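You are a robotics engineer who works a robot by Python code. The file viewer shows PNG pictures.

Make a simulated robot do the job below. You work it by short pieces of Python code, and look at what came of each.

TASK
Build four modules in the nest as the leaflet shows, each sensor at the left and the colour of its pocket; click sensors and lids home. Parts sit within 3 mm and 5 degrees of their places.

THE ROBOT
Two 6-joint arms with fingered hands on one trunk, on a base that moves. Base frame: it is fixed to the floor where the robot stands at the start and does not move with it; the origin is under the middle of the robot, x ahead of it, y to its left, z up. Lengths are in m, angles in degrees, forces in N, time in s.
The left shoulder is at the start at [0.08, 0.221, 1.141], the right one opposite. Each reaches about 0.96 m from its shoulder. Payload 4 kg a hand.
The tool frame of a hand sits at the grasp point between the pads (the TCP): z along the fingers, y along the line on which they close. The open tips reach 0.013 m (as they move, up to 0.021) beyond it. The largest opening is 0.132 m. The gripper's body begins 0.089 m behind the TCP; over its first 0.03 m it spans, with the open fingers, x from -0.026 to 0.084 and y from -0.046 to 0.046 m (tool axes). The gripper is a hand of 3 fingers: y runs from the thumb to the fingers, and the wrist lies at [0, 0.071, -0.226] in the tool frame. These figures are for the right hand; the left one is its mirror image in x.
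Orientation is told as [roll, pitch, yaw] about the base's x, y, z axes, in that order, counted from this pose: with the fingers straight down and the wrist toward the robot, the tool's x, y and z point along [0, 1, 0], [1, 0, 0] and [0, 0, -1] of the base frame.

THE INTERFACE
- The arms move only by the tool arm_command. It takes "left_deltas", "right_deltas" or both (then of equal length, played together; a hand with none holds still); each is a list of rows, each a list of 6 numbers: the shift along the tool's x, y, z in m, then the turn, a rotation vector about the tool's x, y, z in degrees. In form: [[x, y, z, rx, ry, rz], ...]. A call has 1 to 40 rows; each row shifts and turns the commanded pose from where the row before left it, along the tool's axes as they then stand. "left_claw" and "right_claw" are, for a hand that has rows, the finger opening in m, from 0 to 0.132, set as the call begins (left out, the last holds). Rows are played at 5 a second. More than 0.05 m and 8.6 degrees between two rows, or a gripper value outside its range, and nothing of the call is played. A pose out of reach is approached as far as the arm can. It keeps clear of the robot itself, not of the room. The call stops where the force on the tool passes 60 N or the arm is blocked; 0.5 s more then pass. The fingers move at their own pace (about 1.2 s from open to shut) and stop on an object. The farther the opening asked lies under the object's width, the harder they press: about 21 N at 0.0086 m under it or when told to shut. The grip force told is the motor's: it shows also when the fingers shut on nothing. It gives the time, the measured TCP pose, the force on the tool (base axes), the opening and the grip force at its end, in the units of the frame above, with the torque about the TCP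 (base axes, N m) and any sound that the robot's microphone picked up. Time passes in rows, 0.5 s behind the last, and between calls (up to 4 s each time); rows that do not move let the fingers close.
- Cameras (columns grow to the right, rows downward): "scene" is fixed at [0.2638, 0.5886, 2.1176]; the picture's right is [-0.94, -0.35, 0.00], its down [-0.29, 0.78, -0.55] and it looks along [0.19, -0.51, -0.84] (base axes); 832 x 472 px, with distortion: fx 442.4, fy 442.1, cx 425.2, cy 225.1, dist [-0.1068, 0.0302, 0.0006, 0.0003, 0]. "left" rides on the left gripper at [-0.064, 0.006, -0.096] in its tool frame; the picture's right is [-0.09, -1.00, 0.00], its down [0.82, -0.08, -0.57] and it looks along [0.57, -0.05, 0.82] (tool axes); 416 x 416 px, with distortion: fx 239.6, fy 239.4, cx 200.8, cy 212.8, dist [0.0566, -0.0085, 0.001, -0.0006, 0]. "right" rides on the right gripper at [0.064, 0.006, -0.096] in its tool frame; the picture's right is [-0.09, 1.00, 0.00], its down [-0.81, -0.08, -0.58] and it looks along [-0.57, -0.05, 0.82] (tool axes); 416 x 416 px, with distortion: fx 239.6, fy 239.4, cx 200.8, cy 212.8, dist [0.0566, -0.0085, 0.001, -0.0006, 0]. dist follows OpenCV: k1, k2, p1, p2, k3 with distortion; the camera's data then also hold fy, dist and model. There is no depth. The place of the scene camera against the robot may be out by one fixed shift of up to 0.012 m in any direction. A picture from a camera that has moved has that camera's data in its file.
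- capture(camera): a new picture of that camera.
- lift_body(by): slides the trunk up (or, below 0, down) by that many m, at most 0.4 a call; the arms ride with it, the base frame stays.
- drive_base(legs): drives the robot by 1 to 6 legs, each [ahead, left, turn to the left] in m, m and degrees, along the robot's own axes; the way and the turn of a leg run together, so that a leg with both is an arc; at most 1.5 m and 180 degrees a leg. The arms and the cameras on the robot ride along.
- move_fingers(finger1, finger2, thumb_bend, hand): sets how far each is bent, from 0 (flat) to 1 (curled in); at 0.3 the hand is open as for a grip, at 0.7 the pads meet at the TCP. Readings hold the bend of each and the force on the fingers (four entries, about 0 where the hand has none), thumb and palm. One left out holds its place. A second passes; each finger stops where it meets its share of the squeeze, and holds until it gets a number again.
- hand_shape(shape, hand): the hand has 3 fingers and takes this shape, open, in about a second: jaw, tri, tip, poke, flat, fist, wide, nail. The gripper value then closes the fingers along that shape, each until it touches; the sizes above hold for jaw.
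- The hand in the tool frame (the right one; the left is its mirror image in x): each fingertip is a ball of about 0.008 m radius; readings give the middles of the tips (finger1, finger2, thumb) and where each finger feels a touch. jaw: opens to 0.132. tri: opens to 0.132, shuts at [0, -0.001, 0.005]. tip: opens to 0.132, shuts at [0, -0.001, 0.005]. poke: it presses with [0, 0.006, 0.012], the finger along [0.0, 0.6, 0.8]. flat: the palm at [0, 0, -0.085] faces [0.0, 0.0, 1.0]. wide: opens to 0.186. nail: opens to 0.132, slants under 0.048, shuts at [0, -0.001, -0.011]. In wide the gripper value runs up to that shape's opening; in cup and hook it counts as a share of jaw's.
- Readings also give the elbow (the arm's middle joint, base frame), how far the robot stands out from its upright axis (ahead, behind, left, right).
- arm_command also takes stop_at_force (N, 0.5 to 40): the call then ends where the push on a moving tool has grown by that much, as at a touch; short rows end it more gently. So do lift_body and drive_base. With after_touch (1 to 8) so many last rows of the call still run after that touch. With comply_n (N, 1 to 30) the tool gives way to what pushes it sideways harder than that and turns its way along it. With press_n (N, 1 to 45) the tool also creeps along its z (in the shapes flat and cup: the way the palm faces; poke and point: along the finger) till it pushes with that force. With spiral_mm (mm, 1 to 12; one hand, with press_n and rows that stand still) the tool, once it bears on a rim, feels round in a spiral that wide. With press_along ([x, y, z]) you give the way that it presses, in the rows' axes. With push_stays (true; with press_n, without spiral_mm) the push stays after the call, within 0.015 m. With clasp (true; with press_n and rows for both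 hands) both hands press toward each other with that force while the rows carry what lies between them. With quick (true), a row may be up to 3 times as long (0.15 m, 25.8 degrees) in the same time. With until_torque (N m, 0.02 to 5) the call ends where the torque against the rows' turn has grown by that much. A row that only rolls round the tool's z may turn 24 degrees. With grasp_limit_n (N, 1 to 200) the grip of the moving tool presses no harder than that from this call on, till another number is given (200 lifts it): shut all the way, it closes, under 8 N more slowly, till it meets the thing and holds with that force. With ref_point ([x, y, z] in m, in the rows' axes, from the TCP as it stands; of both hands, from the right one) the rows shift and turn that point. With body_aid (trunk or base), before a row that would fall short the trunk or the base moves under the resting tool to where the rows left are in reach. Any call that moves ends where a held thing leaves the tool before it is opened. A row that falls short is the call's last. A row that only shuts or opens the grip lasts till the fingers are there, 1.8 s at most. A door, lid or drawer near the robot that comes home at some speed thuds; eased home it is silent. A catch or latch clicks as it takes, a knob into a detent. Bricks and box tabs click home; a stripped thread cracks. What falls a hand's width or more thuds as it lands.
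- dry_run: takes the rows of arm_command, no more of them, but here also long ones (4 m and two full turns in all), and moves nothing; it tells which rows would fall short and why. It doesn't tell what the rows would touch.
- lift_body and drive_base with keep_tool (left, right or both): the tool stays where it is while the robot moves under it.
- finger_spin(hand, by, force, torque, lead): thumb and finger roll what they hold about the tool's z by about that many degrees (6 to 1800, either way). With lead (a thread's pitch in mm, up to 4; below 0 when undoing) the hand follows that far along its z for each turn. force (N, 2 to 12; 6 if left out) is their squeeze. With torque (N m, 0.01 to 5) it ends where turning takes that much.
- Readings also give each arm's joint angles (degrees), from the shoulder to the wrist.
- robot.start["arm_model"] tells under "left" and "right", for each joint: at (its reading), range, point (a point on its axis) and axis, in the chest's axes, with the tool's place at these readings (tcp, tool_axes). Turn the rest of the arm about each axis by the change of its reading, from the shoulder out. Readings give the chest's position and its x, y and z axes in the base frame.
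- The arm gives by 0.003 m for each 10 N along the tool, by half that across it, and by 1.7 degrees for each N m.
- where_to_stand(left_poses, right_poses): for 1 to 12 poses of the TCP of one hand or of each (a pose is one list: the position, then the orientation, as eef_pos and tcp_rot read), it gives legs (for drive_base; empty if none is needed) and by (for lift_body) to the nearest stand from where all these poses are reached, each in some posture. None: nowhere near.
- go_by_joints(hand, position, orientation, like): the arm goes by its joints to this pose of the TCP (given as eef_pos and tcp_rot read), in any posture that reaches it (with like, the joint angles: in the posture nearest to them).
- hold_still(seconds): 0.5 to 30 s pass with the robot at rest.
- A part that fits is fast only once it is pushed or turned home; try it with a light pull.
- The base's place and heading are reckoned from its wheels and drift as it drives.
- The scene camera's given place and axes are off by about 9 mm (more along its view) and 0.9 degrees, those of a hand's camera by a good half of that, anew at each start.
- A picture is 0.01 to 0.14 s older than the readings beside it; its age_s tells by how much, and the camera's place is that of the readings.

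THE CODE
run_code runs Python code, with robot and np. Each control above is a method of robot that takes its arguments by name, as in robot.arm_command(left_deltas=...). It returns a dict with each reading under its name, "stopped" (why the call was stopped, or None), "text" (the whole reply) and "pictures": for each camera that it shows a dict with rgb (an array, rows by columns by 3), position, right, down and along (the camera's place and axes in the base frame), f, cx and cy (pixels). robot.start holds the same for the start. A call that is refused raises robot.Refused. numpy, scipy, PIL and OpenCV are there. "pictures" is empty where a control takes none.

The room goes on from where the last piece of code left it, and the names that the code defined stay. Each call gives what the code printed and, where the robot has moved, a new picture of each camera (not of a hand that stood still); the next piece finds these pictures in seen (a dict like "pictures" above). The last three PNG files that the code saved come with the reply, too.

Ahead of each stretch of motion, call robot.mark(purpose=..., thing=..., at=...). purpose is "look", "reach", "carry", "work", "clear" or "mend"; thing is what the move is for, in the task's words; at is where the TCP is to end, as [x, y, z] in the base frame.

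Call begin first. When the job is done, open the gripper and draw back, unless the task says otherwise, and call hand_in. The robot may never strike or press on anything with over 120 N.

Request:
begin()

```text
The code runs in /workdir/runs/start0.
time_s: 0.0
left_eef_pos: [0.6885, 0.4432, 0.61]
left_tcp_rot: [10.6, -26.8, -2.6]
left_force: [-0.2, 0.5, 0.1]
left_moment: [0.01, -0.01, 0.02]
left_opening: 0.1319
left_finger_force: 0.0
left_shape: jaw
left_bend: [0.3, 0.3, 0.3]
left_finger forces: [0.0, 0.0, 0.1, 0.0, 0.1, 0.1]
left_fingertips: [[-0.0118, 0.0741, 0.0054], [0.0119, 0.0736, 0.0056], [0.0001, -0.0747, 0.0041]]
left_joint angles: [17.8, 36.3, 0.0, 57.0, -12.6, -102.9, -16.2]
left_elbow: [0.32, 0.3, 0.8613]
right_eef_pos: [0.237, -0.2438, 1.1969]
right_tcp_rot: [0.1, 0.1, -0.1]
right_force: [0.7, 0.7, 0.0]
right_moment: [0.0, -0.03, 0.0]
right_opening: 0.1317
right_finger_force: 0.1
right_shape: jaw
right_bend: [0.3, 0.3, 0.3]
right_finger forces: [0.1, 0.0, 0.0, 0.0, 0.0, 0.0]
right_fingertips: [[0.0121, 0.0742, 0.0054], [-0.0119, 0.074, 0.0048], [0.0003, -0.0747, 0.0035]]
right_joint angles: [6.0, 80.3, 0.0, 132.1, 4.0, 107.8, -3.4]
right_elbow: [0.4559, -0.2612, 1.1148]
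trunk travel left (down, up): [-0.393, 0.447]
robot x, y, heading: [0.0005, -0.003, 0.0]
stands out: [0.769, 0.29, 0.465, 0.314]
chest position: [0.0036, 0.0002, 1.1418]
chest axes: [[1.0, 0.0, -0.0032], [0.0, 1.0, -0.0004], [0.0032, 0.0004, 1.0]]
at 0 s; pictures: scene, right, left
```

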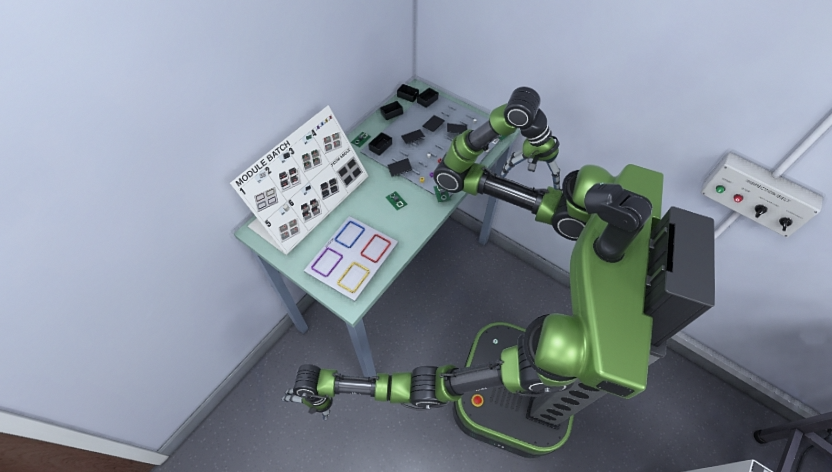

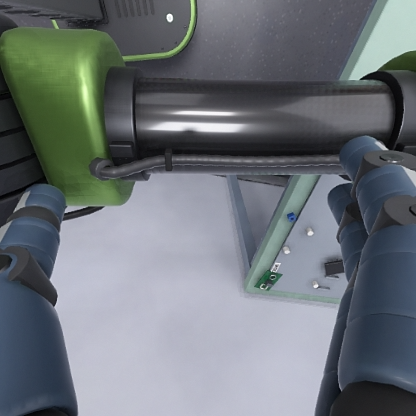

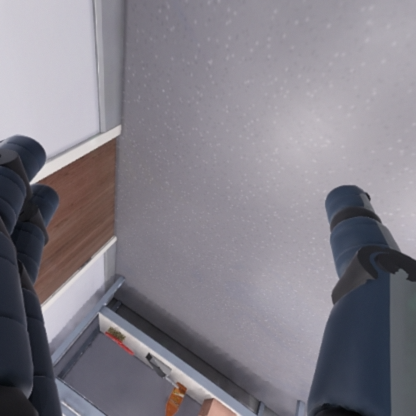

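```python
import numpy as np, cv2
from PIL import Image
print(robot.start.keys())
for k,v in robot.start.items():
    if k not in('pictures','text'): print(k, v)
P=robot.start['pictures']
for k,v in P.items():
    print(k,{a:b for a,b in v.items() if a!='rgb'})
im=P['scene']['rgb']
def crop(im,x0,y0,x1,y1,s,name):
    c=im[y0:y1,x0:x1]
    c=cv2.resize(c,None,fx=s,fy=s,interpolation=cv2.INTER_CUBIC)
    Image.fromarray(c).save(name)
crop(im,220,95,380,265,6,'a.png')
crop(im,340,70,500,220,6,'b.png')
crop(im,290,180,430,320,6,'c.png')
```

```text
dict_keys(['stopped', 'text', 'time_s', 'left_eef_pos', 'left_tcp_rot', 'left_force', 'left_moment', 'left_opening', 'left_finger_force', 'left_shape', 'left_bend', 'left_finger forces', 'left_fingertips', 'left_joint angles', 'left_elbow', 'right_eef_pos', 'right_tcp_rot', 'right_force', 'right_moment', 'right_opening', 'right_finger_force', 'right_shape', 'right_bend', 'right_finger forces', 'right_fingertips', 'right_joint angles', 'right_elbow', 'trunk travel left (down, up)', 'robot x, y, heading', 'stands out', 'chest position', 'chest axes', 'pictures', 'arm_model'])
stopped None
time_s 0.0
left_eef_pos [0.6885, 0.4432, 0.61]
left_tcp_rot [10.6, -26.8, -2.6]
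left_force [-0.2, 0.5, 0.1]
left_moment [0.01, -0.01, 0.02]
left_opening 0.1319
left_finger_force 0.0
left_shape jaw
left_bend [0.3, 0.3, 0.3]
left_finger forces [0.0, 0.0, 0.1, 0.0, 0.1, 0.1]
left_fingertips [[-0.0118, 0.0741, 0.0054], [0.0119, 0.0736, 0.0056], [0.0001, -0.0747, 0.0041]]
left_joint angles [17.8, 36.3, 0.0, 57.0, -12.6, -102.9, -16.2]
left_elbow [0.32, 0.3, 0.8613]
right_eef_pos [0.237, -0.2438, 1.1969]
right_tcp_rot [0.1, 0.1, -0.1]
right_force [0.7, 0.7, 0.0]
right_moment [0.0, -0.03, 0.0]
right_opening 0.1317
right_finger_force 0.1
right_shape jaw
right_bend [0.3, 0.3, 0.3]
right_finger forces [0.1, 0.0, 0.0, 0.0, 0.0, 0.0]
right_fingertips [[0.0121, 0.0742, 0.0054], [-0.0119, 0.074, 0.0048], [0.0003, -0.0747, 0.0035]]
right_joint angles [6.0, 80.3, 0.0, 132.1, 4.0, 107.8, -3.4]
right_elbow [0.4559, -0.2612, 1.1148]
trunk travel left (down, up) [-0.393, 0.447]
robot x, y, heading [0.0005, -0.003, 0.0]
stands out [0.769, 0.29, 0.465, 0.314]
chest position [0.0036, 0.0002, 1.1418]
chest axes [[1.0, 0.0, -0.0032], [0.0, 1.0, -0.0004], [0.0032, 0.0004, 1.0]]
arm_model {'left': {'at': [17.78, 36.27, 0.0, 56.97, -12.63, -102.89, -16.22], 'range': [[-107.0, 107.0], [-66.0, 124.0], [0.0, 0.0], [2.0, 147.0], [-164.0, 164.0], [-115.0, 115.0], [-172.0, 172.0]], 'point': [[0.076, 0.2204, 0.1041], [0.0763, 0.2204, 0.0005], [0.14, 0.2408, -0.09], [0.3176, 0.2976, -0.2786], [0.4238, 0.3316, -0.31], [0.6449, 0.4025, -0.2962], [0.6293, 0.4131, -0.3636]], 'axis': [[-0.0032, -0.0004, 1.0], [0.3053, -0.9523, 0.0006], [0.0, 0.0, 0.0], [0.3053, -0.9523, 0.0006], [-0.9506, -0.3048, -0.0595], [0.3103, -0.9254, -0.2176], [0.223, -0.1516, 0.963]], 'slides': [False, False, False, False, False, False, False], 'tcp': [0.6847, 0.4424, -0.5258], 'tool_axes': [[-0.0398, 0.9856, 0.1644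], [0.8895, -0.04, 0.4553], [0.4553, 0.1643, -0.875]]}, 'right': {'at': [6.0, 80.33, 0.0, 132.13, 4.03, 107.78, -3.37], 'range': [[-107.0, 107.0], [-66.0, 124.0], [0.0, 0.0], [2.0, 147.0], [-164.0, 164.0], [-115.0, 115.0], [-172.0, 172.0]], 'point': [[0.076, -0.2213, 0.1039], [0.0763, -0.2212, 0.0003], [0.1867, -0.2328, -0.0182], [0.4504, -0.2605, -0.0241], [0.4235, -0.2578, 0.0885], [0.2987, -0.2448, 0.2844], [0.254, -0.2448, 0.2305]], 'axis': [[0.0032, 0.0004, -1.0], [-0.1045, -0.9945, -0.0007], [0.0, 0.0, 0.0], [-0.1045, -0.9945, -0.0007], [-0.5364, 0.0558, 0.8421], [-0.0453, -0.9983, 0.0373], [-0.6387, 0.0003, -0.7695]], 'slides': [False, False, False, False, False, False, False], 'tcp': [0.2292, -0.2447, 0.0584], 'tool_axes': [[0.0001, 1.0, 0.0003], [1.0, -0.0001, 0.0054], [0.0054, 0.0003, -1.0]]}}
scene {'position': array([0.2638, 0.5886, 2.1176]), 'right': array([-0.9377, -0.3474,  0.    ]), 'down': array([-0.2905,  0.784 , -0.5486]), 'along': array([ 0.1906, -0.5144, -0.8361]), 'f': 442.4, 'cx': 425.2, 'cy': 225.1, 'fy': 442.1, 'dist': array([-0.1068,  0.0302,  0.0006,  0.0003,  0.    ]), 'model': 'radial', 'age_s': 0.02}
right {'position': array([ 0.2421, -0.1801,  1.2945]), 'right': array([ 0.9957, -0.0927, -0.0013]), 'down': array([-0.0751, -0.8151,  0.5744]), 'along': array([-0.0543, -0.5719, -0.8186]), 'f': 239.6, 'cx': 200.8, 'cy': 212.8, 'fy': 239.4, 'dist': array([ 0.0566, -0.0085,  0.001 , -0.0006,  0.    ]), 'model': 'radial', 'age_s': 0.038}
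left {'position': array([0.6529, 0.3639, 0.6857]), 'right': array([-0.8848, -0.0523, -0.4629]), 'down': array([-0.3578,  0.7127,  0.6033]), 'along': array([ 0.2984,  0.6995, -0.6493]), 'f': 239.6, 'cx': 200.8, 'cy': 212.8, 'fy': 239.4, 'dist': array([ 0.0566, -0.0085,  0.001 , -0.0006,  0.    ]), 'model': 'radial', 'age_s': 0.041}
at 0 s; pictures: a.png, b.png, c.png
```

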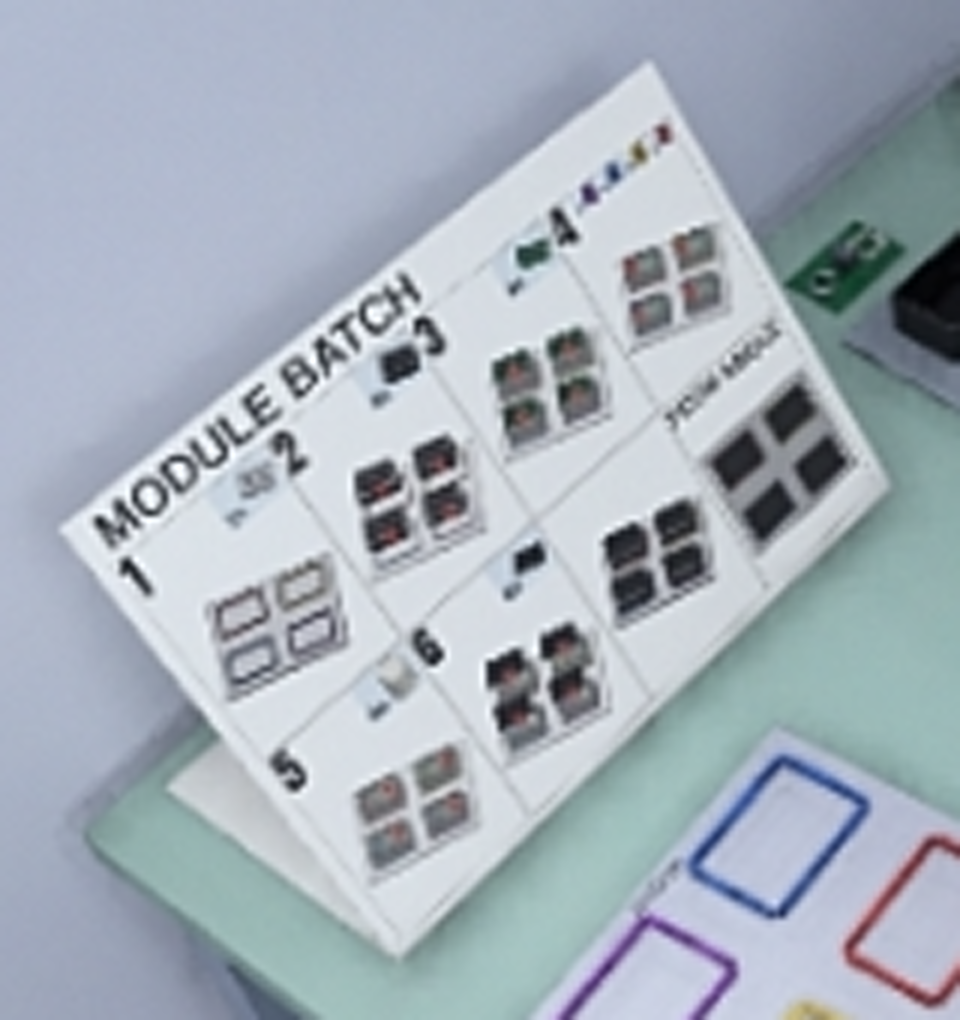

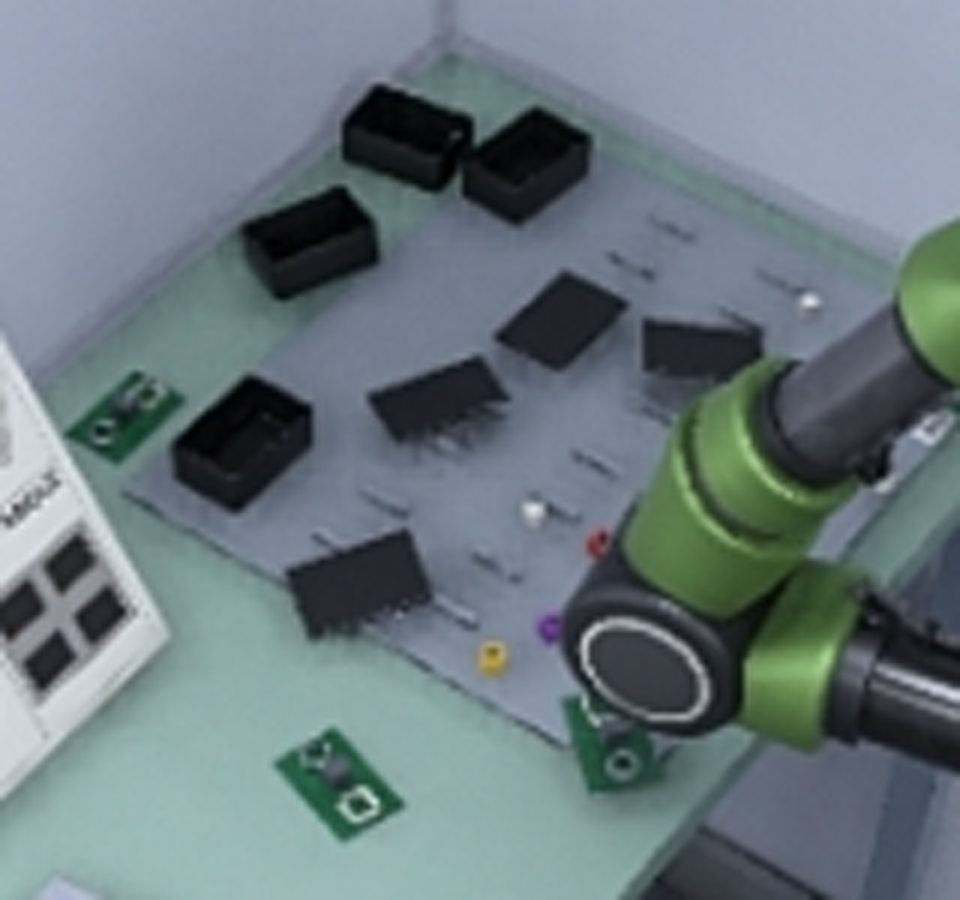

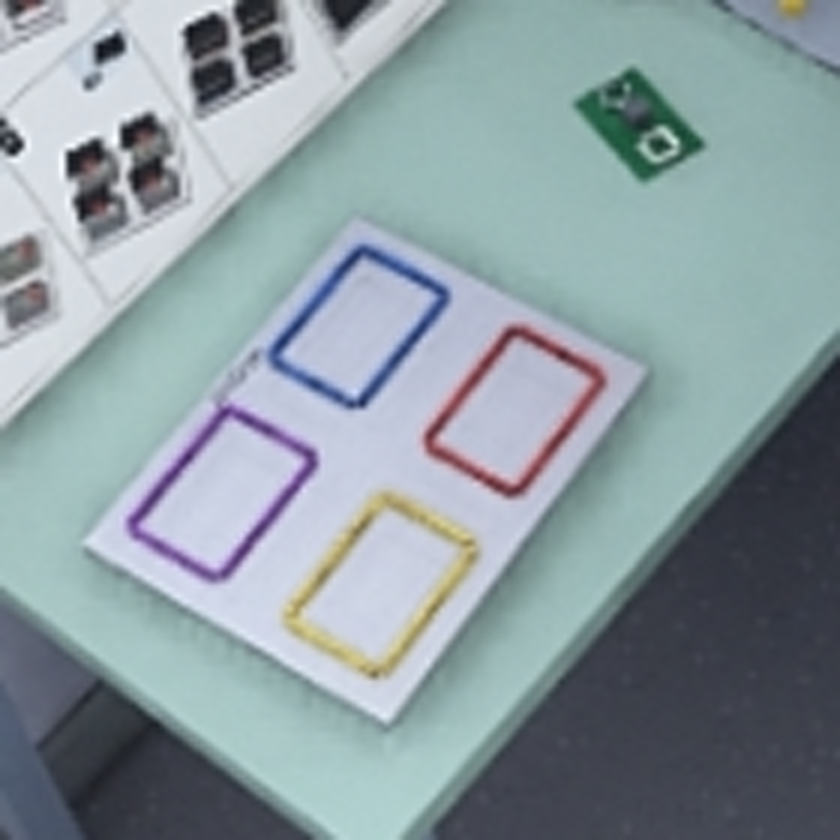

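```python
from scipy.spatial.transform import Rotation as Rot
def camK(c): return np.array([[c['f'],0,c['cx']],[0,c['fy'],c['cy']],[0,0,1.]])
def camR(c):
    R=np.array([c['right'],c['down'],c['along']],float)
    u,s,vt=np.linalg.svd(R); return u@vt
def ray(c,px):
    p=cv2.undistortPointsIter(np.array(px,float).reshape(-1,1,2),camK(c),np.array(c['dist']),None,None,(cv2.TERM_CRITERIA_COUNT|cv2.TERM_CRITERIA_EPS,50,1e-9)).reshape(-1,2)
    d=np.c_[p,np.ones(len(p))]@camR(c)
    return d/np.linalg.norm(d,axis=1,keepdims=True)
def onz(c,px,z):
    d=ray(c,px); o=np.array(c['position'])
    r=o+d*((z-o[2])/d[:,2])[:,None]
    return r[0] if np.ndim(px)==1 else r
def proj(c,X):
    X=np.array(X,float); s=X.ndim==1
    Xc=(X.reshape(-1,3)-c['position'])@camR(c).T
    p,_=cv2.projectPoints(Xc.reshape(-1,1,3),np.zeros(3),np.zeros(3),camK(c),np.array(c['dist']))
    p=p.reshape(-1,2); return p[0] if s else p
def tri(obs):
    A=np.zeros((3,3));b=np.zeros(3)
    for c,px in obs:
        d=ray(c,px)[0];M=np.eye(3)-np.outer(d,d);A+=M;b+=M@c['position']
    X=np.linalg.solve(A,b)
    return X,[np.round(proj(c,X)-px,1) for c,px in obs]
def avgcap(cam,n=6):
    L=[robot.capture(camera=cam) for i in range(n)]
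    c=dict(L[-1]['pictures'][cam])
    c['rgb']=np.clip(np.mean([l['pictures'][cam]['rgb'].astype(float) for l in L],axis=0)+.5,0,255).astype(np.uint8)
    c['t']=L[-1].get('time_s')
    return c
r=robot.capture(camera='scene'); print(r.keys(), r['text'])
S0=avgcap('scene',8); R0=avgcap('right',4)
print(S0['t'],R0['t'])
crop(R0['rgb'],230,160,370,320,6,'a.png')
crop(S0['rgb'],340,70,520,220,6,'b.png')
```

```text
dict_keys(['stopped', 'text', 'taken', 'pictures']) taken
None None
at 0 s; pictures: a.png, b.png
```

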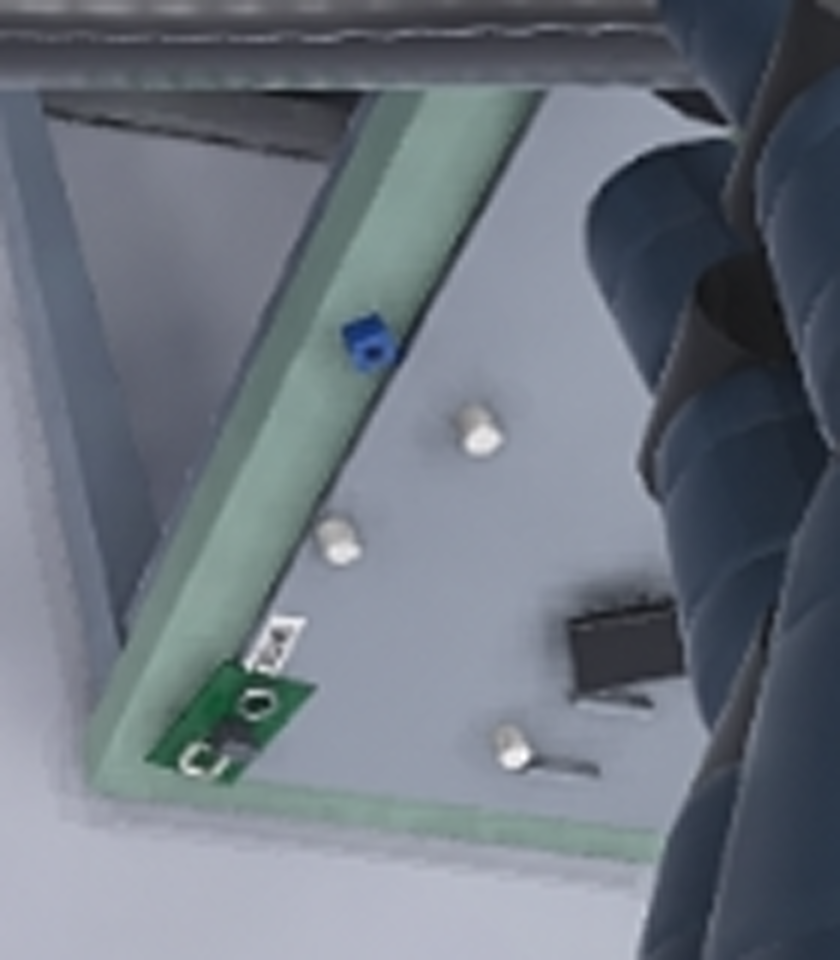

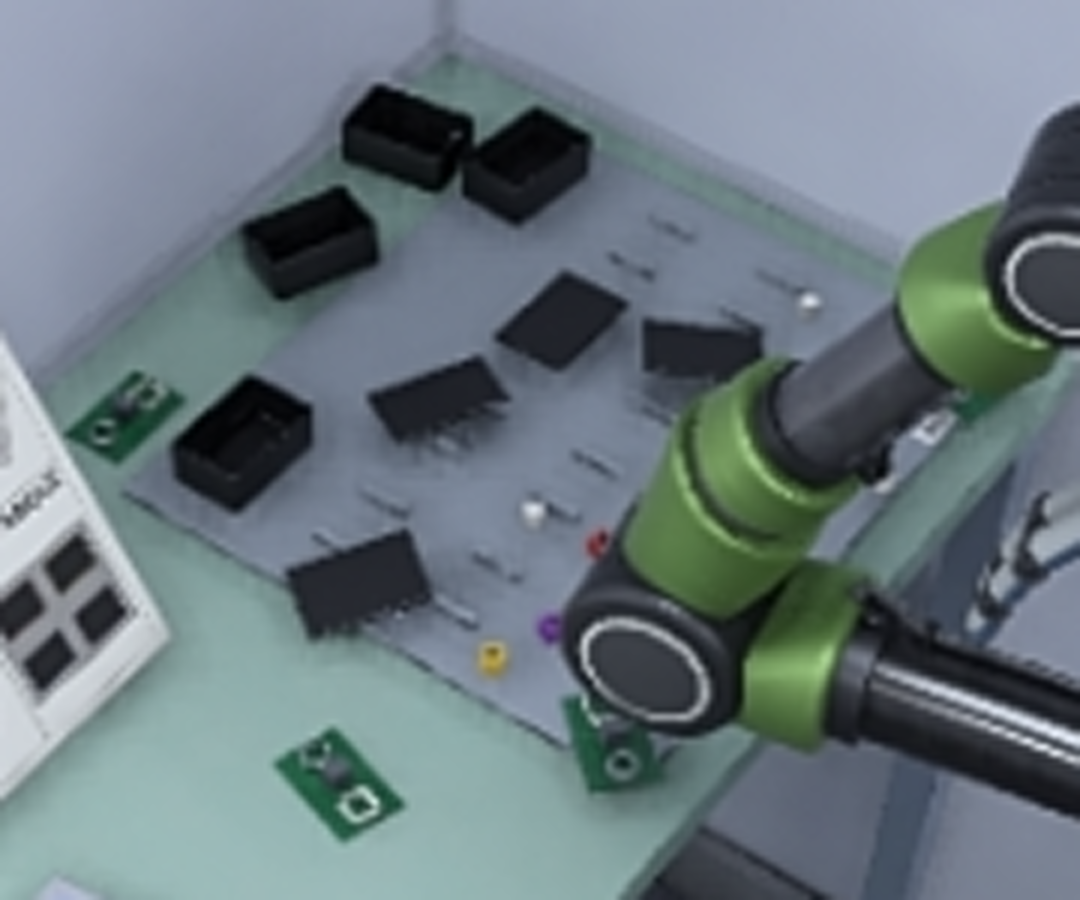

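```python
def pc(x0,y0,s,u,v): return np.array([x0+(u+.5)/s-.5,y0+(v+.5)/s-.5])
print(tri([(S0,pc(340,70,6,809,300)),(R0,pc(230,160,6,513,752))]))
print(tri([(S0,pc(340,70,6,762,326)),(R0,pc(230,160,6,580,692))]))
print(tri([(S0,pc(340,70,6,933,428)),(R0,pc(230,160,6,274,645))]))
def ortho(c,z,x0,x1,y0,y1,res=0.001,name=None,grid=0.05,interp=cv2.INTER_CUBIC):
    # up = +x, left=+y
    xs=np.arange(x1,x0,-res); ys=np.arange(y1,y0,-res)
    Y,X=np.meshgrid(ys,xs)
    p=proj(c,np.c_[X.ravel(),Y.ravel(),np.full(X.size,z)]).astype(np.float32).reshape(X.shape+(2,))
    im=cv2.remap(c['rgb'],p[...,0],p[...,1],interp)
    if grid:
        for gx in np.arange(np.ceil(x0/grid)*grid,x1,grid):
            v=int(round((x1-gx)/res)); cv2.line(im,(0,v),(12,v),(255,0,0),1); cv2.putText(im,'%.2f'%gx,(14,v+4),0,.4,(255,0,0),1)
        for gy in np.arange(np.ceil(y0/grid)*grid,y1,grid):
            u=int(round((y1-gy)/res)); cv2.line(im,(u,0),(u,12),(255,0,0),1); cv2.putText(im,'%.2f'%gy,(u-16,24),0,.4,(255,0,0),1)
    if name: Image.fromarray(im).save(name)
    return im
_=ortho(S0,0.75,0.2,1.2,-1.0,0.3,0.001,'a.png',0.1)
```

```text
(array([ 0.55480179, -0.84177032,  0.77750181]), [array([ 2.2, -2.5]), array([ 1.6, -4.2])])
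(array([ 0.58280566, -0.80714686,  0.77110389]), [array([ 1.5, -2.1]), array([ 0.8, -3.4])])
(array([ 0.44243755, -0.8071443 ,  0.7223444 ]), [array([ 2.8, -2.9]), array([ 2. , -4.8])])
at 0 s; pictures: a.png
```

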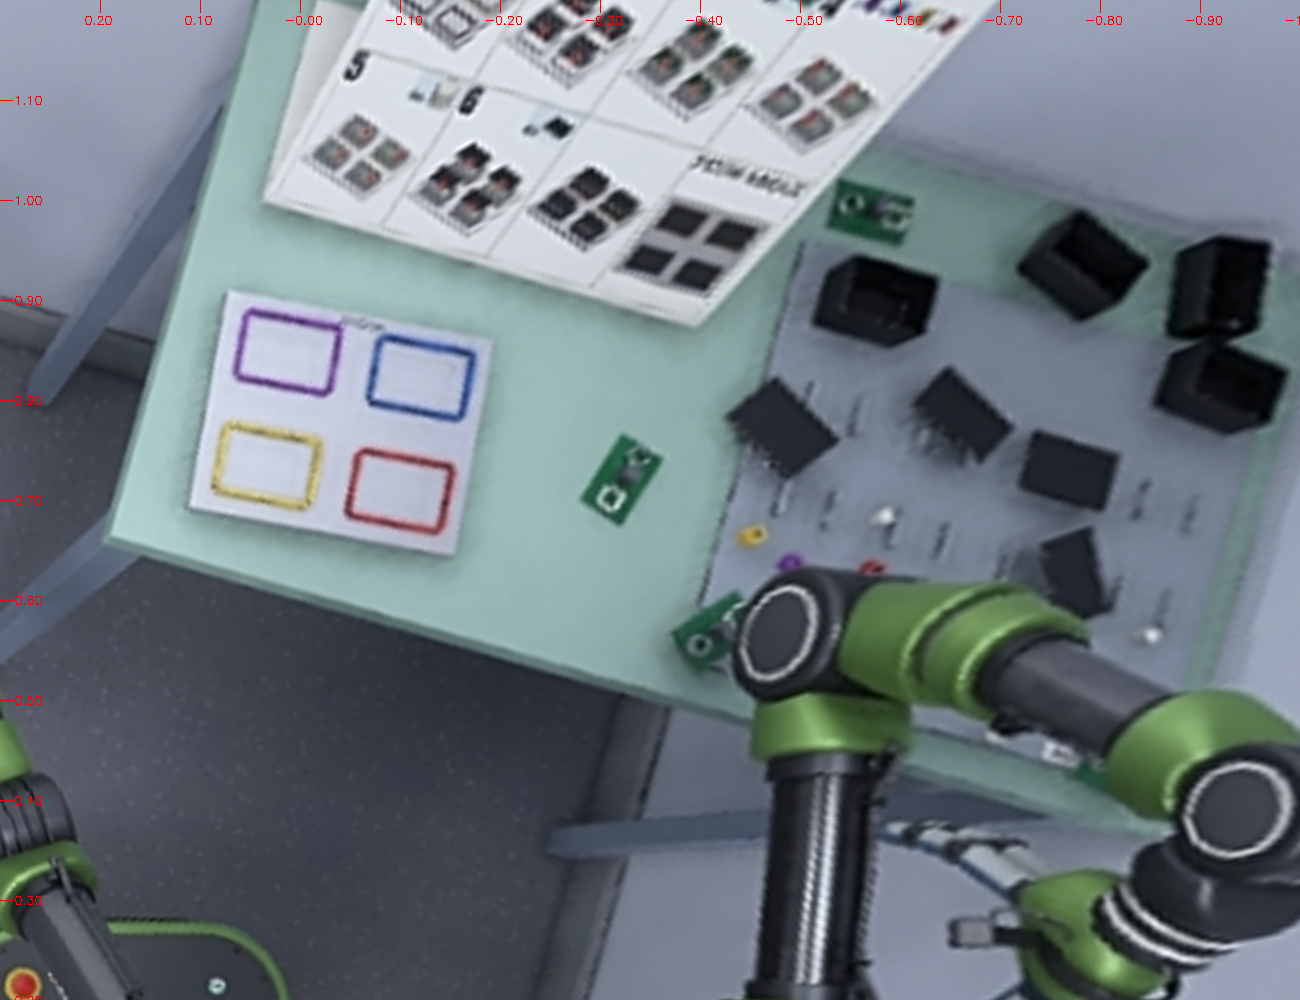

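```python
from scipy.optimize import least_squares
AM=robot.start['arm_model']
R_ref=np.array([[0,1,0],[1,0,0],[0,0,-1.]]).T  # columns = tool axes
def rpy2R(rpy): return Rot.from_euler('xyz',rpy,degrees=True).as_matrix()@R_ref
def R2rpy(R): return Rot.from_matrix(R@R_ref.T).as_euler('xyz',degrees=True)
print(rpy2R(robot.start['left_tcp_rot']).T, AM['left']['tool_axes'])
def rodr(a,t):
    K=np.array([[0,-a[2],a[1]],[a[2],0,-a[0]],[-a[1],a[0],0]]); return np.eye(3)+np.sin(t)*K+(1-np.cos(t))*K@K
def fk(h,q,full=False):
    m=AM[h]; R=np.eye(3); t=np.zeros(3); pts=[];axs=[]
    for i in range(7):
        a=np.array(m['axis'][i]); p=np.array(m['point'][i])
        pts.append(R@p+t); axs.append(R@a)
        if np.linalg.norm(a)<.5: continue
        Ri=rodr(a/np.linalg.norm(a),np.radians(q[i]-m['at'][i]))
        t=t+R@(p-Ri@p); R=R@Ri
    P=R@np.array(m['tcp'])+t; T=R@np.array(m['tool_axes']).T
    return (P,T,np.array(pts),np.array(axs)) if full else (P,T)
for h in('left','right'):
    P_,T_,pts,axs=fk(h,[0]*7,True); print(h);print(np.round(pts,4));print(np.round(axs,3));print(np.round(P_,4),np.round(T_.T,3))
```

```text
[[-0.03826527  0.98568587  0.16419237]
 [ 0.89166696 -0.04049036  0.45087754]
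 [ 0.45107183  0.16365786 -0.87735415]] [[-0.0398, 0.9856, 0.1644], [0.8895, -0.04, 0.4553], [0.4553, 0.1643, -0.875]]
left
[[ 7.600e-02  2.204e-01  1.041e-01]
 [ 7.630e-02  2.204e-01  5.000e-04]
 [ 7.670e-02  2.205e-01 -1.120e-01]
 [ 1.154e-01  2.206e-01 -3.744e-01]
 [ 7.780e-02  2.206e-01 -4.840e-01]
 [ 7.850e-02  2.207e-01 -7.166e-01]
 [ 7.870e-02  2.207e-01 -7.865e-01]]
[[-0.003 -0.     1.   ]
 [-0.    -1.    -0.   ]
 [ 0.     0.     0.   ]
 [-0.    -1.    -0.   ]
 [-0.003 -0.     1.   ]
 [ 0.    -1.    -0.   ]
 [-0.003 -0.     1.   ]]
[ 0.17    0.2207 -0.9345] [[ 0.     1.     0.   ]
 [ 0.764 -0.     0.645]
 [ 0.645  0.    -0.764]]
right
[[ 7.600e-02 -2.213e-01  1.039e-01]
 [ 7.630e-02 -2.212e-01  3.000e-04]
 [ 7.670e-02 -2.212e-01 -1.122e-01]
 [ 1.154e-01 -2.211e-01 -3.746e-01]
 [ 7.780e-02 -2.211e-01 -4.841e-01]
 [ 7.860e-02 -2.210e-01 -7.168e-01]
 [ 7.880e-02 -2.210e-01 -7.868e-01]]
[[ 0.003  0.    -1.   ]
 [ 0.    -1.    -0.   ]
 [ 0.     0.     0.   ]
 [ 0.    -1.    -0.   ]
 [ 0.003  0.    -1.   ]
 [-0.    -1.    -0.   ]
 [ 0.003  0.    -1.   ]]
[ 0.1701 -0.2208 -0.9348] [[ 0.     1.     0.   ]
 [ 0.764 -0.     0.645]
 [ 0.645  0.    -0.764]]
at 0 s; pictures: none, as the robot has not moved
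```

```python
def Rz(d): return rodr(np.array([0,0,1.]),np.radians(d))
def Ry(d): return rodr(np.array([0,1.,0]),np.radians(d))
def Rx(d): return rodr(np.array([1.,0,0]),np.radians(d))
E_=np.array([0.038,-0.3749]);W_=np.array([-0.038,-0.3421])
L1=np.linalg.norm(E_);L2=np.linalg.norm(W_);a1=np.arctan2(E_[0],-E_[1]);a2=np.arctan2(W_[0],-W_[1])
T0=np.array([[0,1,0],[0.766,0,0.643],[0.643,0,-0.766]]).T
WT=np.array([0,0.0705,-0.2255])
RNG=np.array(AM['right']['range'])
def ik(h,P,R,base,sz):
    # base=(x,y,heading), sz shoulder height. returns list of (margin,q,elbow,wrist)
    sg=1 if h=='left' else -1
    B=Rz(base[2]); S=np.array([base[0],base[1],0])+B@np.array([0.0796,sg*0.221,0])+[0,0,sz]
    Wp=P+R@WT; w=B.T@(Wp-S); az=np.degrees(np.arctan2(w[1],w[0])); r=np.hypot(w[0],w[1]); d=np.linalg.norm(w)
    if d>L1+L2: return []
    th=np.arctan2(r,-w[2])
    c=(d*d-L1*L1-L2*L2)/(2*L1*L2); be=np.arccos(np.clip(c,-1,1))
    tu=th-np.arctan2(L2*np.sin(be),L1+L2*np.cos(be))
    j2=np.degrees(tu-a1); j4=np.degrees(tu+be-a2)-j2
    El=S+B@Rz(az)@np.array([L1*np.sin(tu),0,-L1*np.cos(tu)])
    M=(B@Rz(az)@Ry(-(j2+j4))).T@R@T0.T   # = Rz(a) Ry(-b) Rz(c)
    out=[]
    for s in(1,-1):
        b=s*np.arccos(np.clip(M[2,2],-1,1))
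        a=np.arctan2(M[1,2]*s,M[0,2]*s); cc=np.arctan2(M[2,1]*s,-M[2,0]*s)
        q=np.array([sg*az,j2,0,j4,sg*np.degrees(a),-np.degrees(b),sg*np.degrees(cc)])
        m=np.minimum(q-RNG[:,0],RNG[:,1]-q); m[2]=99; m[3]=min(m[3],j4-14)
        out.append((m.min(),q,El,Wp))
    return out
st=robot.start
for h in('left','right'):
    print([ (round(m),np.round(q,1),np.round(e,3)) for m,q,e,w in ik(h,np.array(st[h+'_eef_pos']),rpy2R(st[h+'_tcp_rot']),(0,0,0),1.1418)], st[h+'_joint angles'])
crop(S0['rgb'],100,180,700,472,2,'a.png')
_=ortho(S0,0.0,-0.8,1.6,-1.4,1.0,0.0025,'b.png',0.2)
```

```text
[(13, array([  17.7,   36.8,    0. ,   55.3,  -12.6, -102. ,  -16. ]), array([0.323, 0.299, 0.865])), (-3, array([ 17.7,  36.8,   0. ,  55.3, 167.4, 102. , 164. ]), array([0.323, 0.299, 0.865]))] [17.8, 36.3, 0.0, 57.0, -12.6, -102.9, -16.2]
[(-12, array([   5.8,   79.5,    0. ,  132. , -176.2, -108.5,  176.8]), array([ 0.453, -0.259,  1.111])), (6, array([  5.8,  79.5,   0. , 132. ,   3.8, 108.5,  -3.2]), array([ 0.453, -0.259,  1.111]))] [6.0, 80.3, 0.0, 132.1, 4.0, 107.8, -3.4]
at 0 s; pictures: a.png, b.png
```

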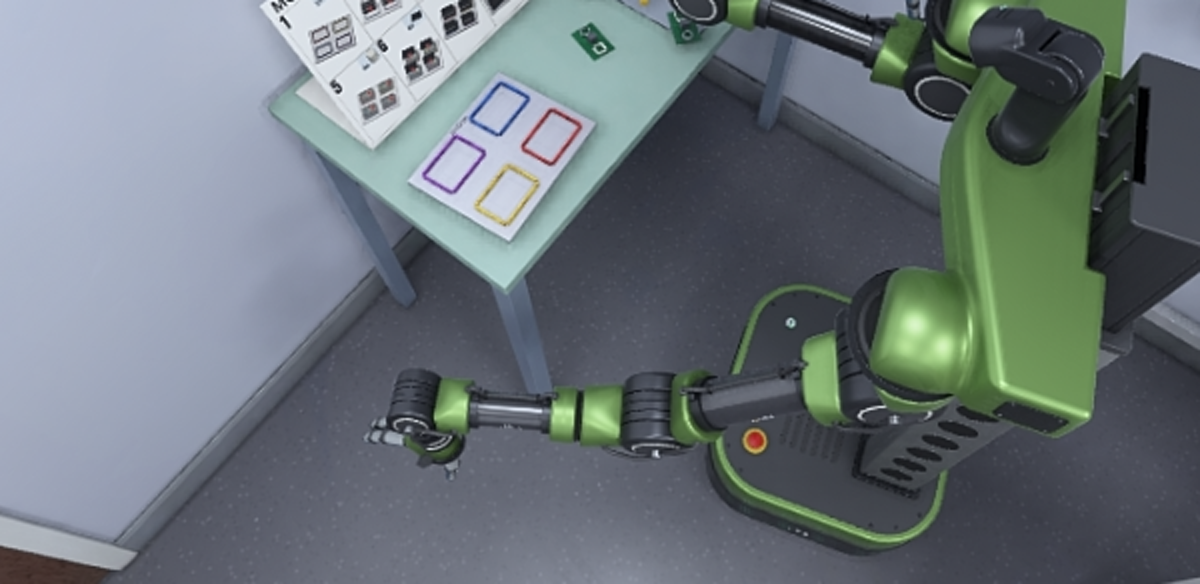

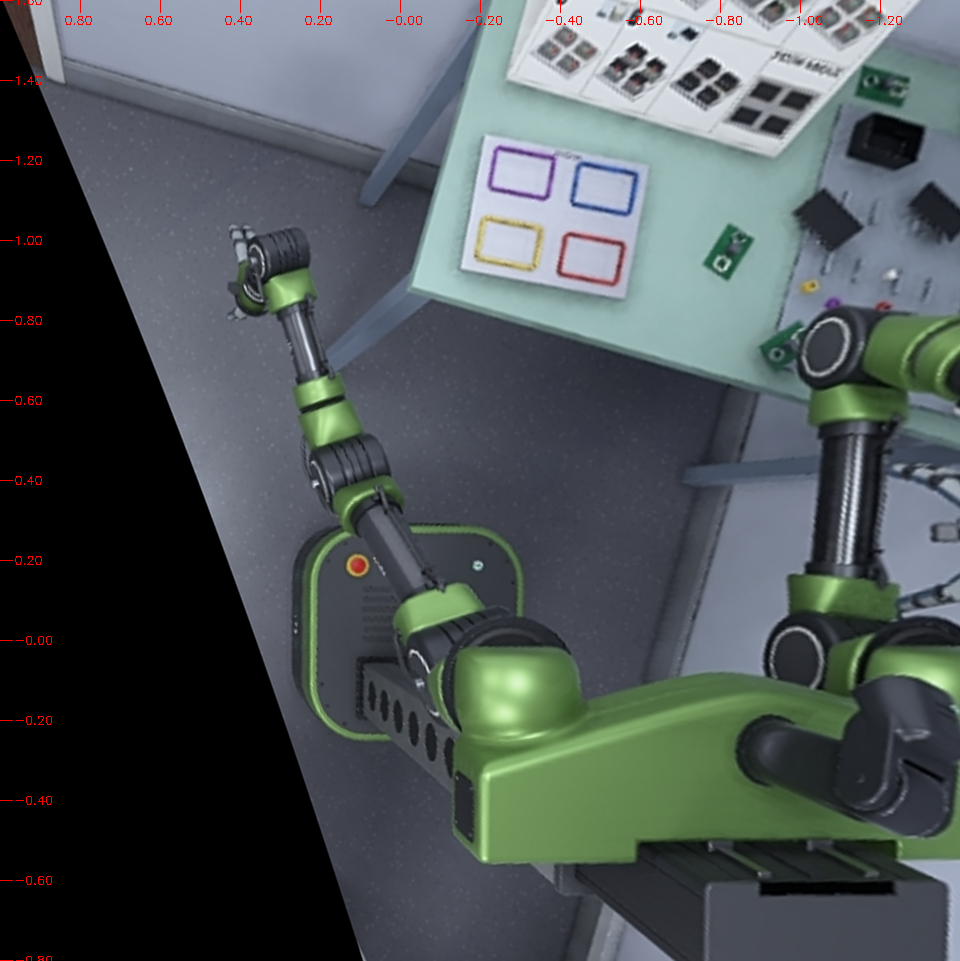

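```python
for z in(0.75,0.8,0.85,0.9,0.95):
    print(z,np.round(onz(S0,pc(340,70,6,809,300),z+.015),3),np.round(onz(R0,pc(230,160,6,513,752),z+.015),3),
      'corner',np.round(onz(R0,pc(230,160,6,105,790),z),3),'FL',np.round(onz(S0,[353,323],z),3),'RR',np.round(onz(S0,[415,78],z),3),'RL',np.round(onz(S0,[234.5,234],z),3))
crop(S0['rgb'],220,200,400,390,5,'a.png')
crop(S0['rgb'],430,130,610,320,5,'b.png')
crop(R0['rgb'],0,0,416,416,2,'c.png')
```

```text
0.75 [ 0.562 -0.837  0.765] [ 0.561 -0.879  0.765] corner [ 0.339 -0.916  0.75 ] FL [0.663 0.186 0.75 ] RR [ 0.916 -1.029  0.75 ] RL [1.228 0.031 0.75 ]
0.8 [ 0.551 -0.784  0.815] [ 0.531 -0.813  0.815] corner [ 0.33  -0.848  0.8  ] FL [0.649 0.201 0.8  ] RR [ 0.892 -0.97   0.8  ] RL [1.192 0.051 0.8  ]
0.85 [ 0.54  -0.731  0.865] [ 0.501 -0.747  0.865] corner [ 0.321 -0.781  0.85 ] FL [0.634 0.215 0.85 ] RR [ 0.868 -0.911  0.85 ] RL [1.157 0.072 0.85 ]
0.9 [ 0.529 -0.679  0.915] [ 0.471 -0.681  0.915] corner [ 0.312 -0.713  0.9  ] FL [0.62 0.23 0.9 ] RR [ 0.844 -0.852  0.9  ] RL [1.122 0.092 0.9  ]
0.95 [ 0.518 -0.626  0.965] [ 0.44  -0.615  0.965] corner [ 0.303 -0.646  0.95 ] FL [0.605 0.245 0.95 ] RR [ 0.82  -0.793  0.95 ] RL [1.087 0.112 0.95 ]
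at 0 s; pictures: a.png, b.png, c.png
```

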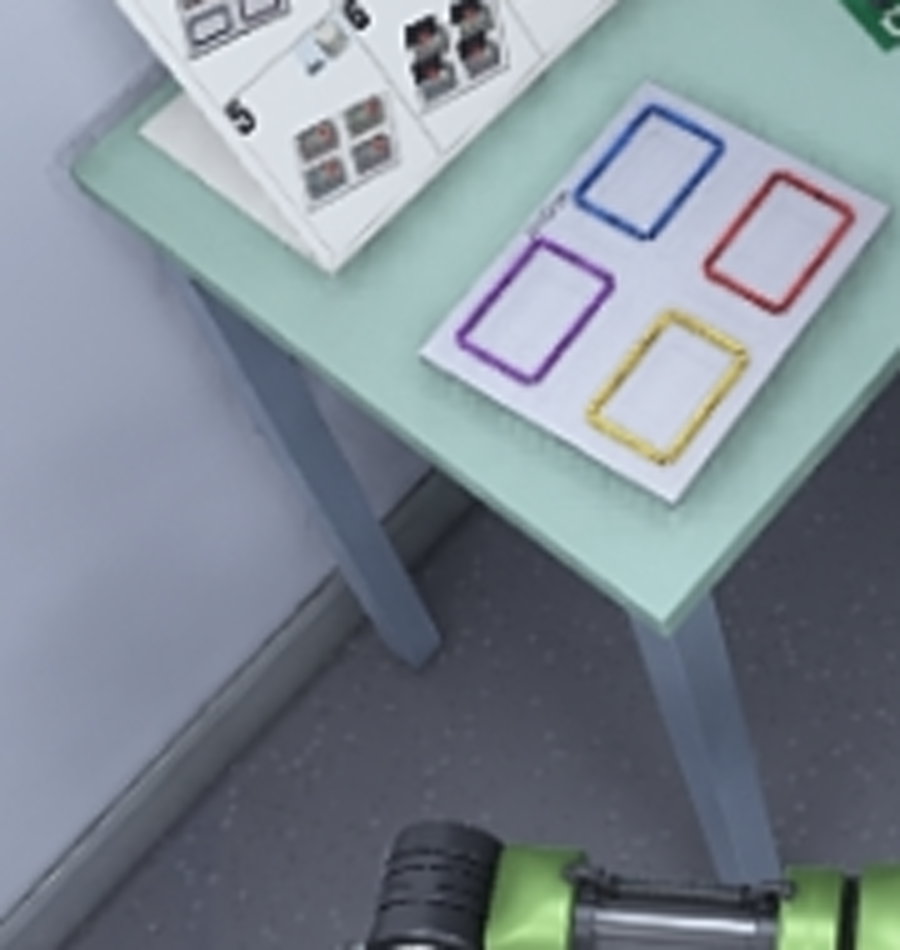

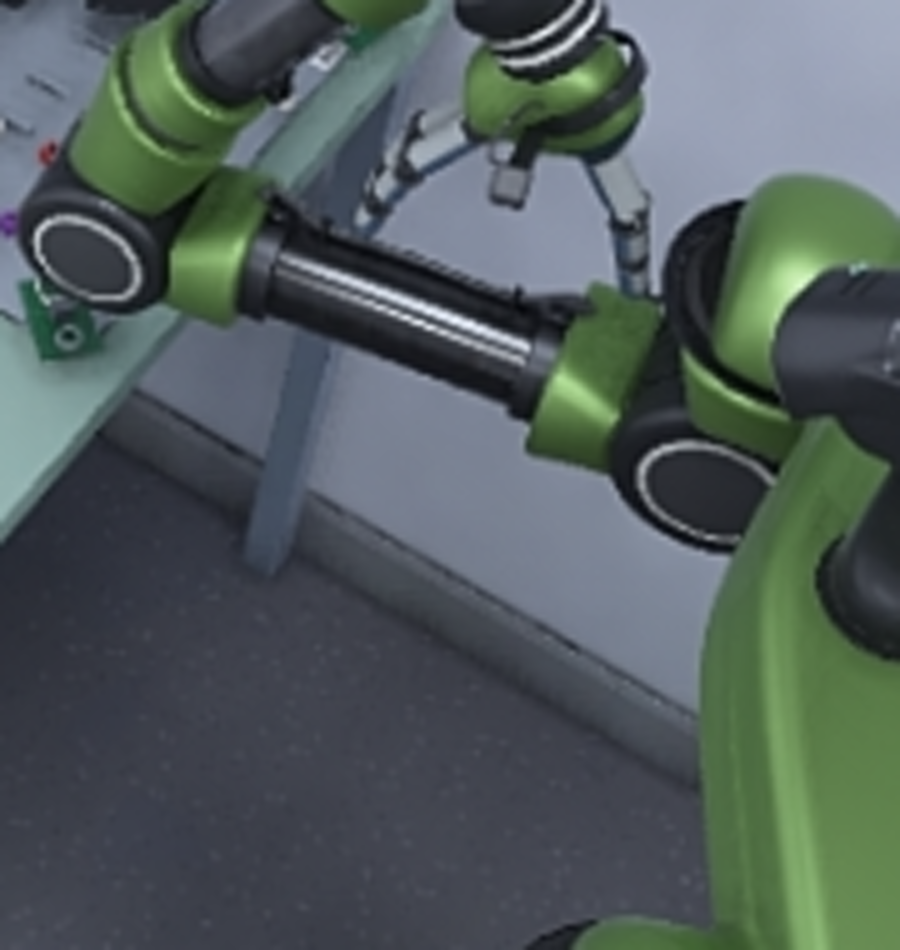

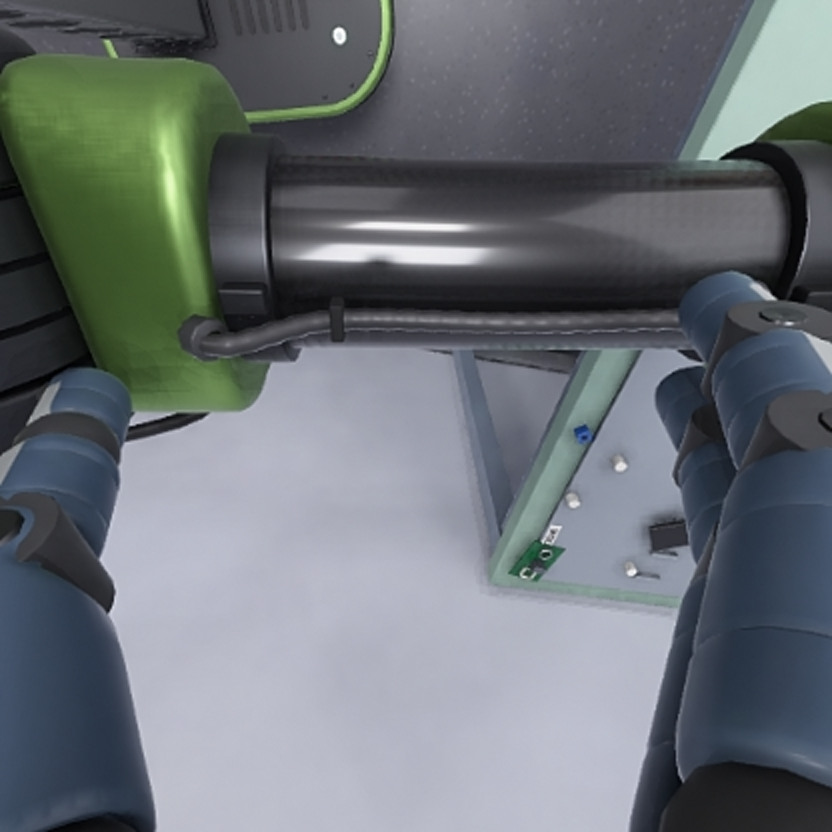

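```python
def pert(c,p):
    c=dict(c); R=camR(c)@Rot.from_rotvec(np.radians(p[:3])).as_matrix().T
    c['right'],c['down'],c['along']=R; c['position']=np.array(c['position'])+p[3:6]; return c
def res(p):
    s=pert(S0,p[0:6]); r=pert(R0,p[6:12]); zt,th,u0,u1,v0,v1,ins=p[12:19]
    B=Rz(th); T=lambda u,v,z:B@np.array([u,v,z])
    o=[]
    o+=list(proj(s,T(u0,v1,zt))-pc(220,200,5,668,622))
    o+=list(proj(s,T(u1,v1,zt))-pc(220,200,5,70,168))
    o+=list(proj(s,T(u1,v0,zt))-pc(340,70,6,448,45))
    o+=list((proj(r,T(u0,v0,zt))-pc(230,160,6,105,792)))
    # feet: outer-near-left corner of the legs (leg 0.04 wide)
    o+=list((proj(s,T(u1-ins-p[22],v1-ins,0))-pc(220,200,5,418,670))/1.5)
    o+=list((proj(s,T(u0+ins,v0+ins+p[22],0))-pc(430,130,5,272,576))/1.5)
    cap=p[19:22]
    o+=list(proj(s,cap)-pc(340,70,6,809,297))+list(proj(r,cap)-pc(230,160,6,513,754))
    o+=[(cap[2]-zt-0.016)/0.004,(p[22]-0.04)/0.01]
    # front edge points
    for c,px in((s,pc(220,200,5,898,342)),(r,[385,0]),(r,pc(230,160,6,420,92))):
        o.append(((B.T@onz(c,px,zt))[0]-u0)/0.004)
    o+=list(p[0:3]/0.55)+list(p[3:6]/0.007)+list(p[6:9]/0.35)+list(p[9:12]/0.003)
    return np.array(o)
p0=np.r_[np.zeros(12),0.85,-15,0.55,1.1,-0.65,0.38,0.03,0.53,-0.7,0.87,0.04]
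s=least_squares(res,p0); print(np.round(s.x,3)); print(np.round(s.fun,1)); print(np.round(np.sqrt(np.diag(np.linalg.inv(s.jac.T@s.jac))),3))
```

```text
[-4.0400e-01  9.1000e-01 -5.2400e-01 -7.0000e-03  1.0000e-03 -4.0000e-03
 -4.9000e-02 -1.8300e-01 -3.5000e-02  1.0000e-03 -0.0000e+00  1.0000e-03
  8.6400e-01 -1.5828e+01  5.1600e-01  1.0450e+00 -6.5100e-01  3.6800e-01
  6.0000e-03  4.9700e-01 -7.3200e-01  8.7900e-01  4.9000e-02]
[-0.4 -0.2  0.7  1.1 -0.6 -0.4 -0.7  0.1 -0.4 -1.5 -0.2  0.7  0.7 -0.2
  0.4 -0.2 -0.2  0.9  0.6 -0.3 -0.6 -0.7  1.7 -1.  -1.   0.1 -0.6 -0.1
 -0.5 -0.1  0.4 -0.1  0.4]
[0.252 0.276 0.339 0.006 0.007 0.007 0.323 0.335 0.315 0.003 0.003 0.003
 0.012 0.377 0.008 0.015 0.017 0.008 0.006 0.009 0.018 0.012 0.009]
at 0 s; pictures: none, as the robot has not moved
```

```python
S1=pert(S0,s.x[0:6]); R1=pert(R0,s.x[6:12]); ZT=0.865; TH=-15.8
_=ortho(S1,ZT,0.25,1.15,-0.95,0.3,0.001,'a.png',0.1)
b=lambda u,v,h:onz(S1,pc(340,70,6,u,v),ZT+h); rr=lambda u,v,h:onz(R1,pc(230,160,6,u,v),ZT+h); cc=lambda u,v,h:onz(S1,pc(290,180,6,u,v),ZT+h)
parts={'H1':b(243,425,.03),'H2':b(310,228,.03),'H3':b(408,120,.03),'H4':b(528,148,.03),
'L1':b(358,585,.01),'L2':b(438,398,.01),'L3':b(562,320,.01),'L4':b(703,348,.01),
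'BA':cc(637,110,.01),'BB':b(127,405,.01),'BC':b(612,735,.01),'BD':rr(235,740,.01),
'Sy':b(492,655,.012),'Sp':b(552,625,.012),'Sr':b(602,543,.012),'Sb':rr(372,350,.012),
'W1':b(533,510,.012),'W2':b(809,299,.012),'W3':rr(482,435,.012),'W4':rr(340,545,.012),
'Pp':cc(224,493,.01),'Pb':cc(360,326,.01),'Py':cc(383,583,.01),'Pr':cc(516,410,.01)}
for k,v in parts.items(): print(k,np.round(v,3),np.round(Rz(-TH)@v,3))
```

```text
H1 [ 0.799 -0.474  0.895] [ 0.897 -0.238  0.895]
H2 [ 0.829 -0.658  0.895] [ 0.977 -0.407  0.895]
H3 [ 0.807 -0.785  0.895] [ 0.991 -0.535  0.895]
H4 [ 0.719 -0.787  0.895] [ 0.906 -0.561  0.895]
L1 [ 0.688 -0.391  0.875] [ 0.769 -0.189  0.875]
L2 [ 0.699 -0.558  0.875] [ 0.824 -0.346  0.875]
L3 [ 0.648 -0.654  0.875] [ 0.801 -0.453  0.875]
L4 [ 0.552 -0.663  0.875] [ 0.712 -0.487  0.875]
BA [ 0.647 -0.255  0.875] [ 0.692 -0.07   0.875]
BB [ 0.885 -0.481  0.875] [ 0.982 -0.222  0.875]
BC [ 0.505 -0.336  0.875] [ 0.578 -0.186  0.875]
BD [ 0.376 -0.72   0.875] [ 0.558 -0.59   0.875]
Sy [ 0.592 -0.367  0.877] [ 0.669 -0.192  0.877]
Sp [ 0.566 -0.401  0.877] [ 0.654 -0.232  0.877]
Sr [ 0.559 -0.475  0.877] [ 0.667 -0.305  0.877]
Sb [ 0.41  -0.505  0.877] [ 0.532 -0.374  0.877]
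W1 [ 0.608 -0.486  0.877] [ 0.717 -0.302  0.877]
W2 [ 0.499 -0.731  0.877] [ 0.679 -0.567  0.877]
W3 [ 0.455 -0.549  0.877] [ 0.587 -0.404  0.877]
W4 [ 0.409 -0.601  0.877] [ 0.557 -0.467  0.877]
Pp [0.758 0.056 0.875] [0.714 0.261 0.875]
Pb [ 0.735 -0.064  0.875] [0.725 0.138 0.875]
Py [0.657 0.075 0.875] [0.611 0.251 0.875]
Pr [ 0.633 -0.045  0.875] [0.621 0.129 0.875]
at 0 s; pictures: a.png
```

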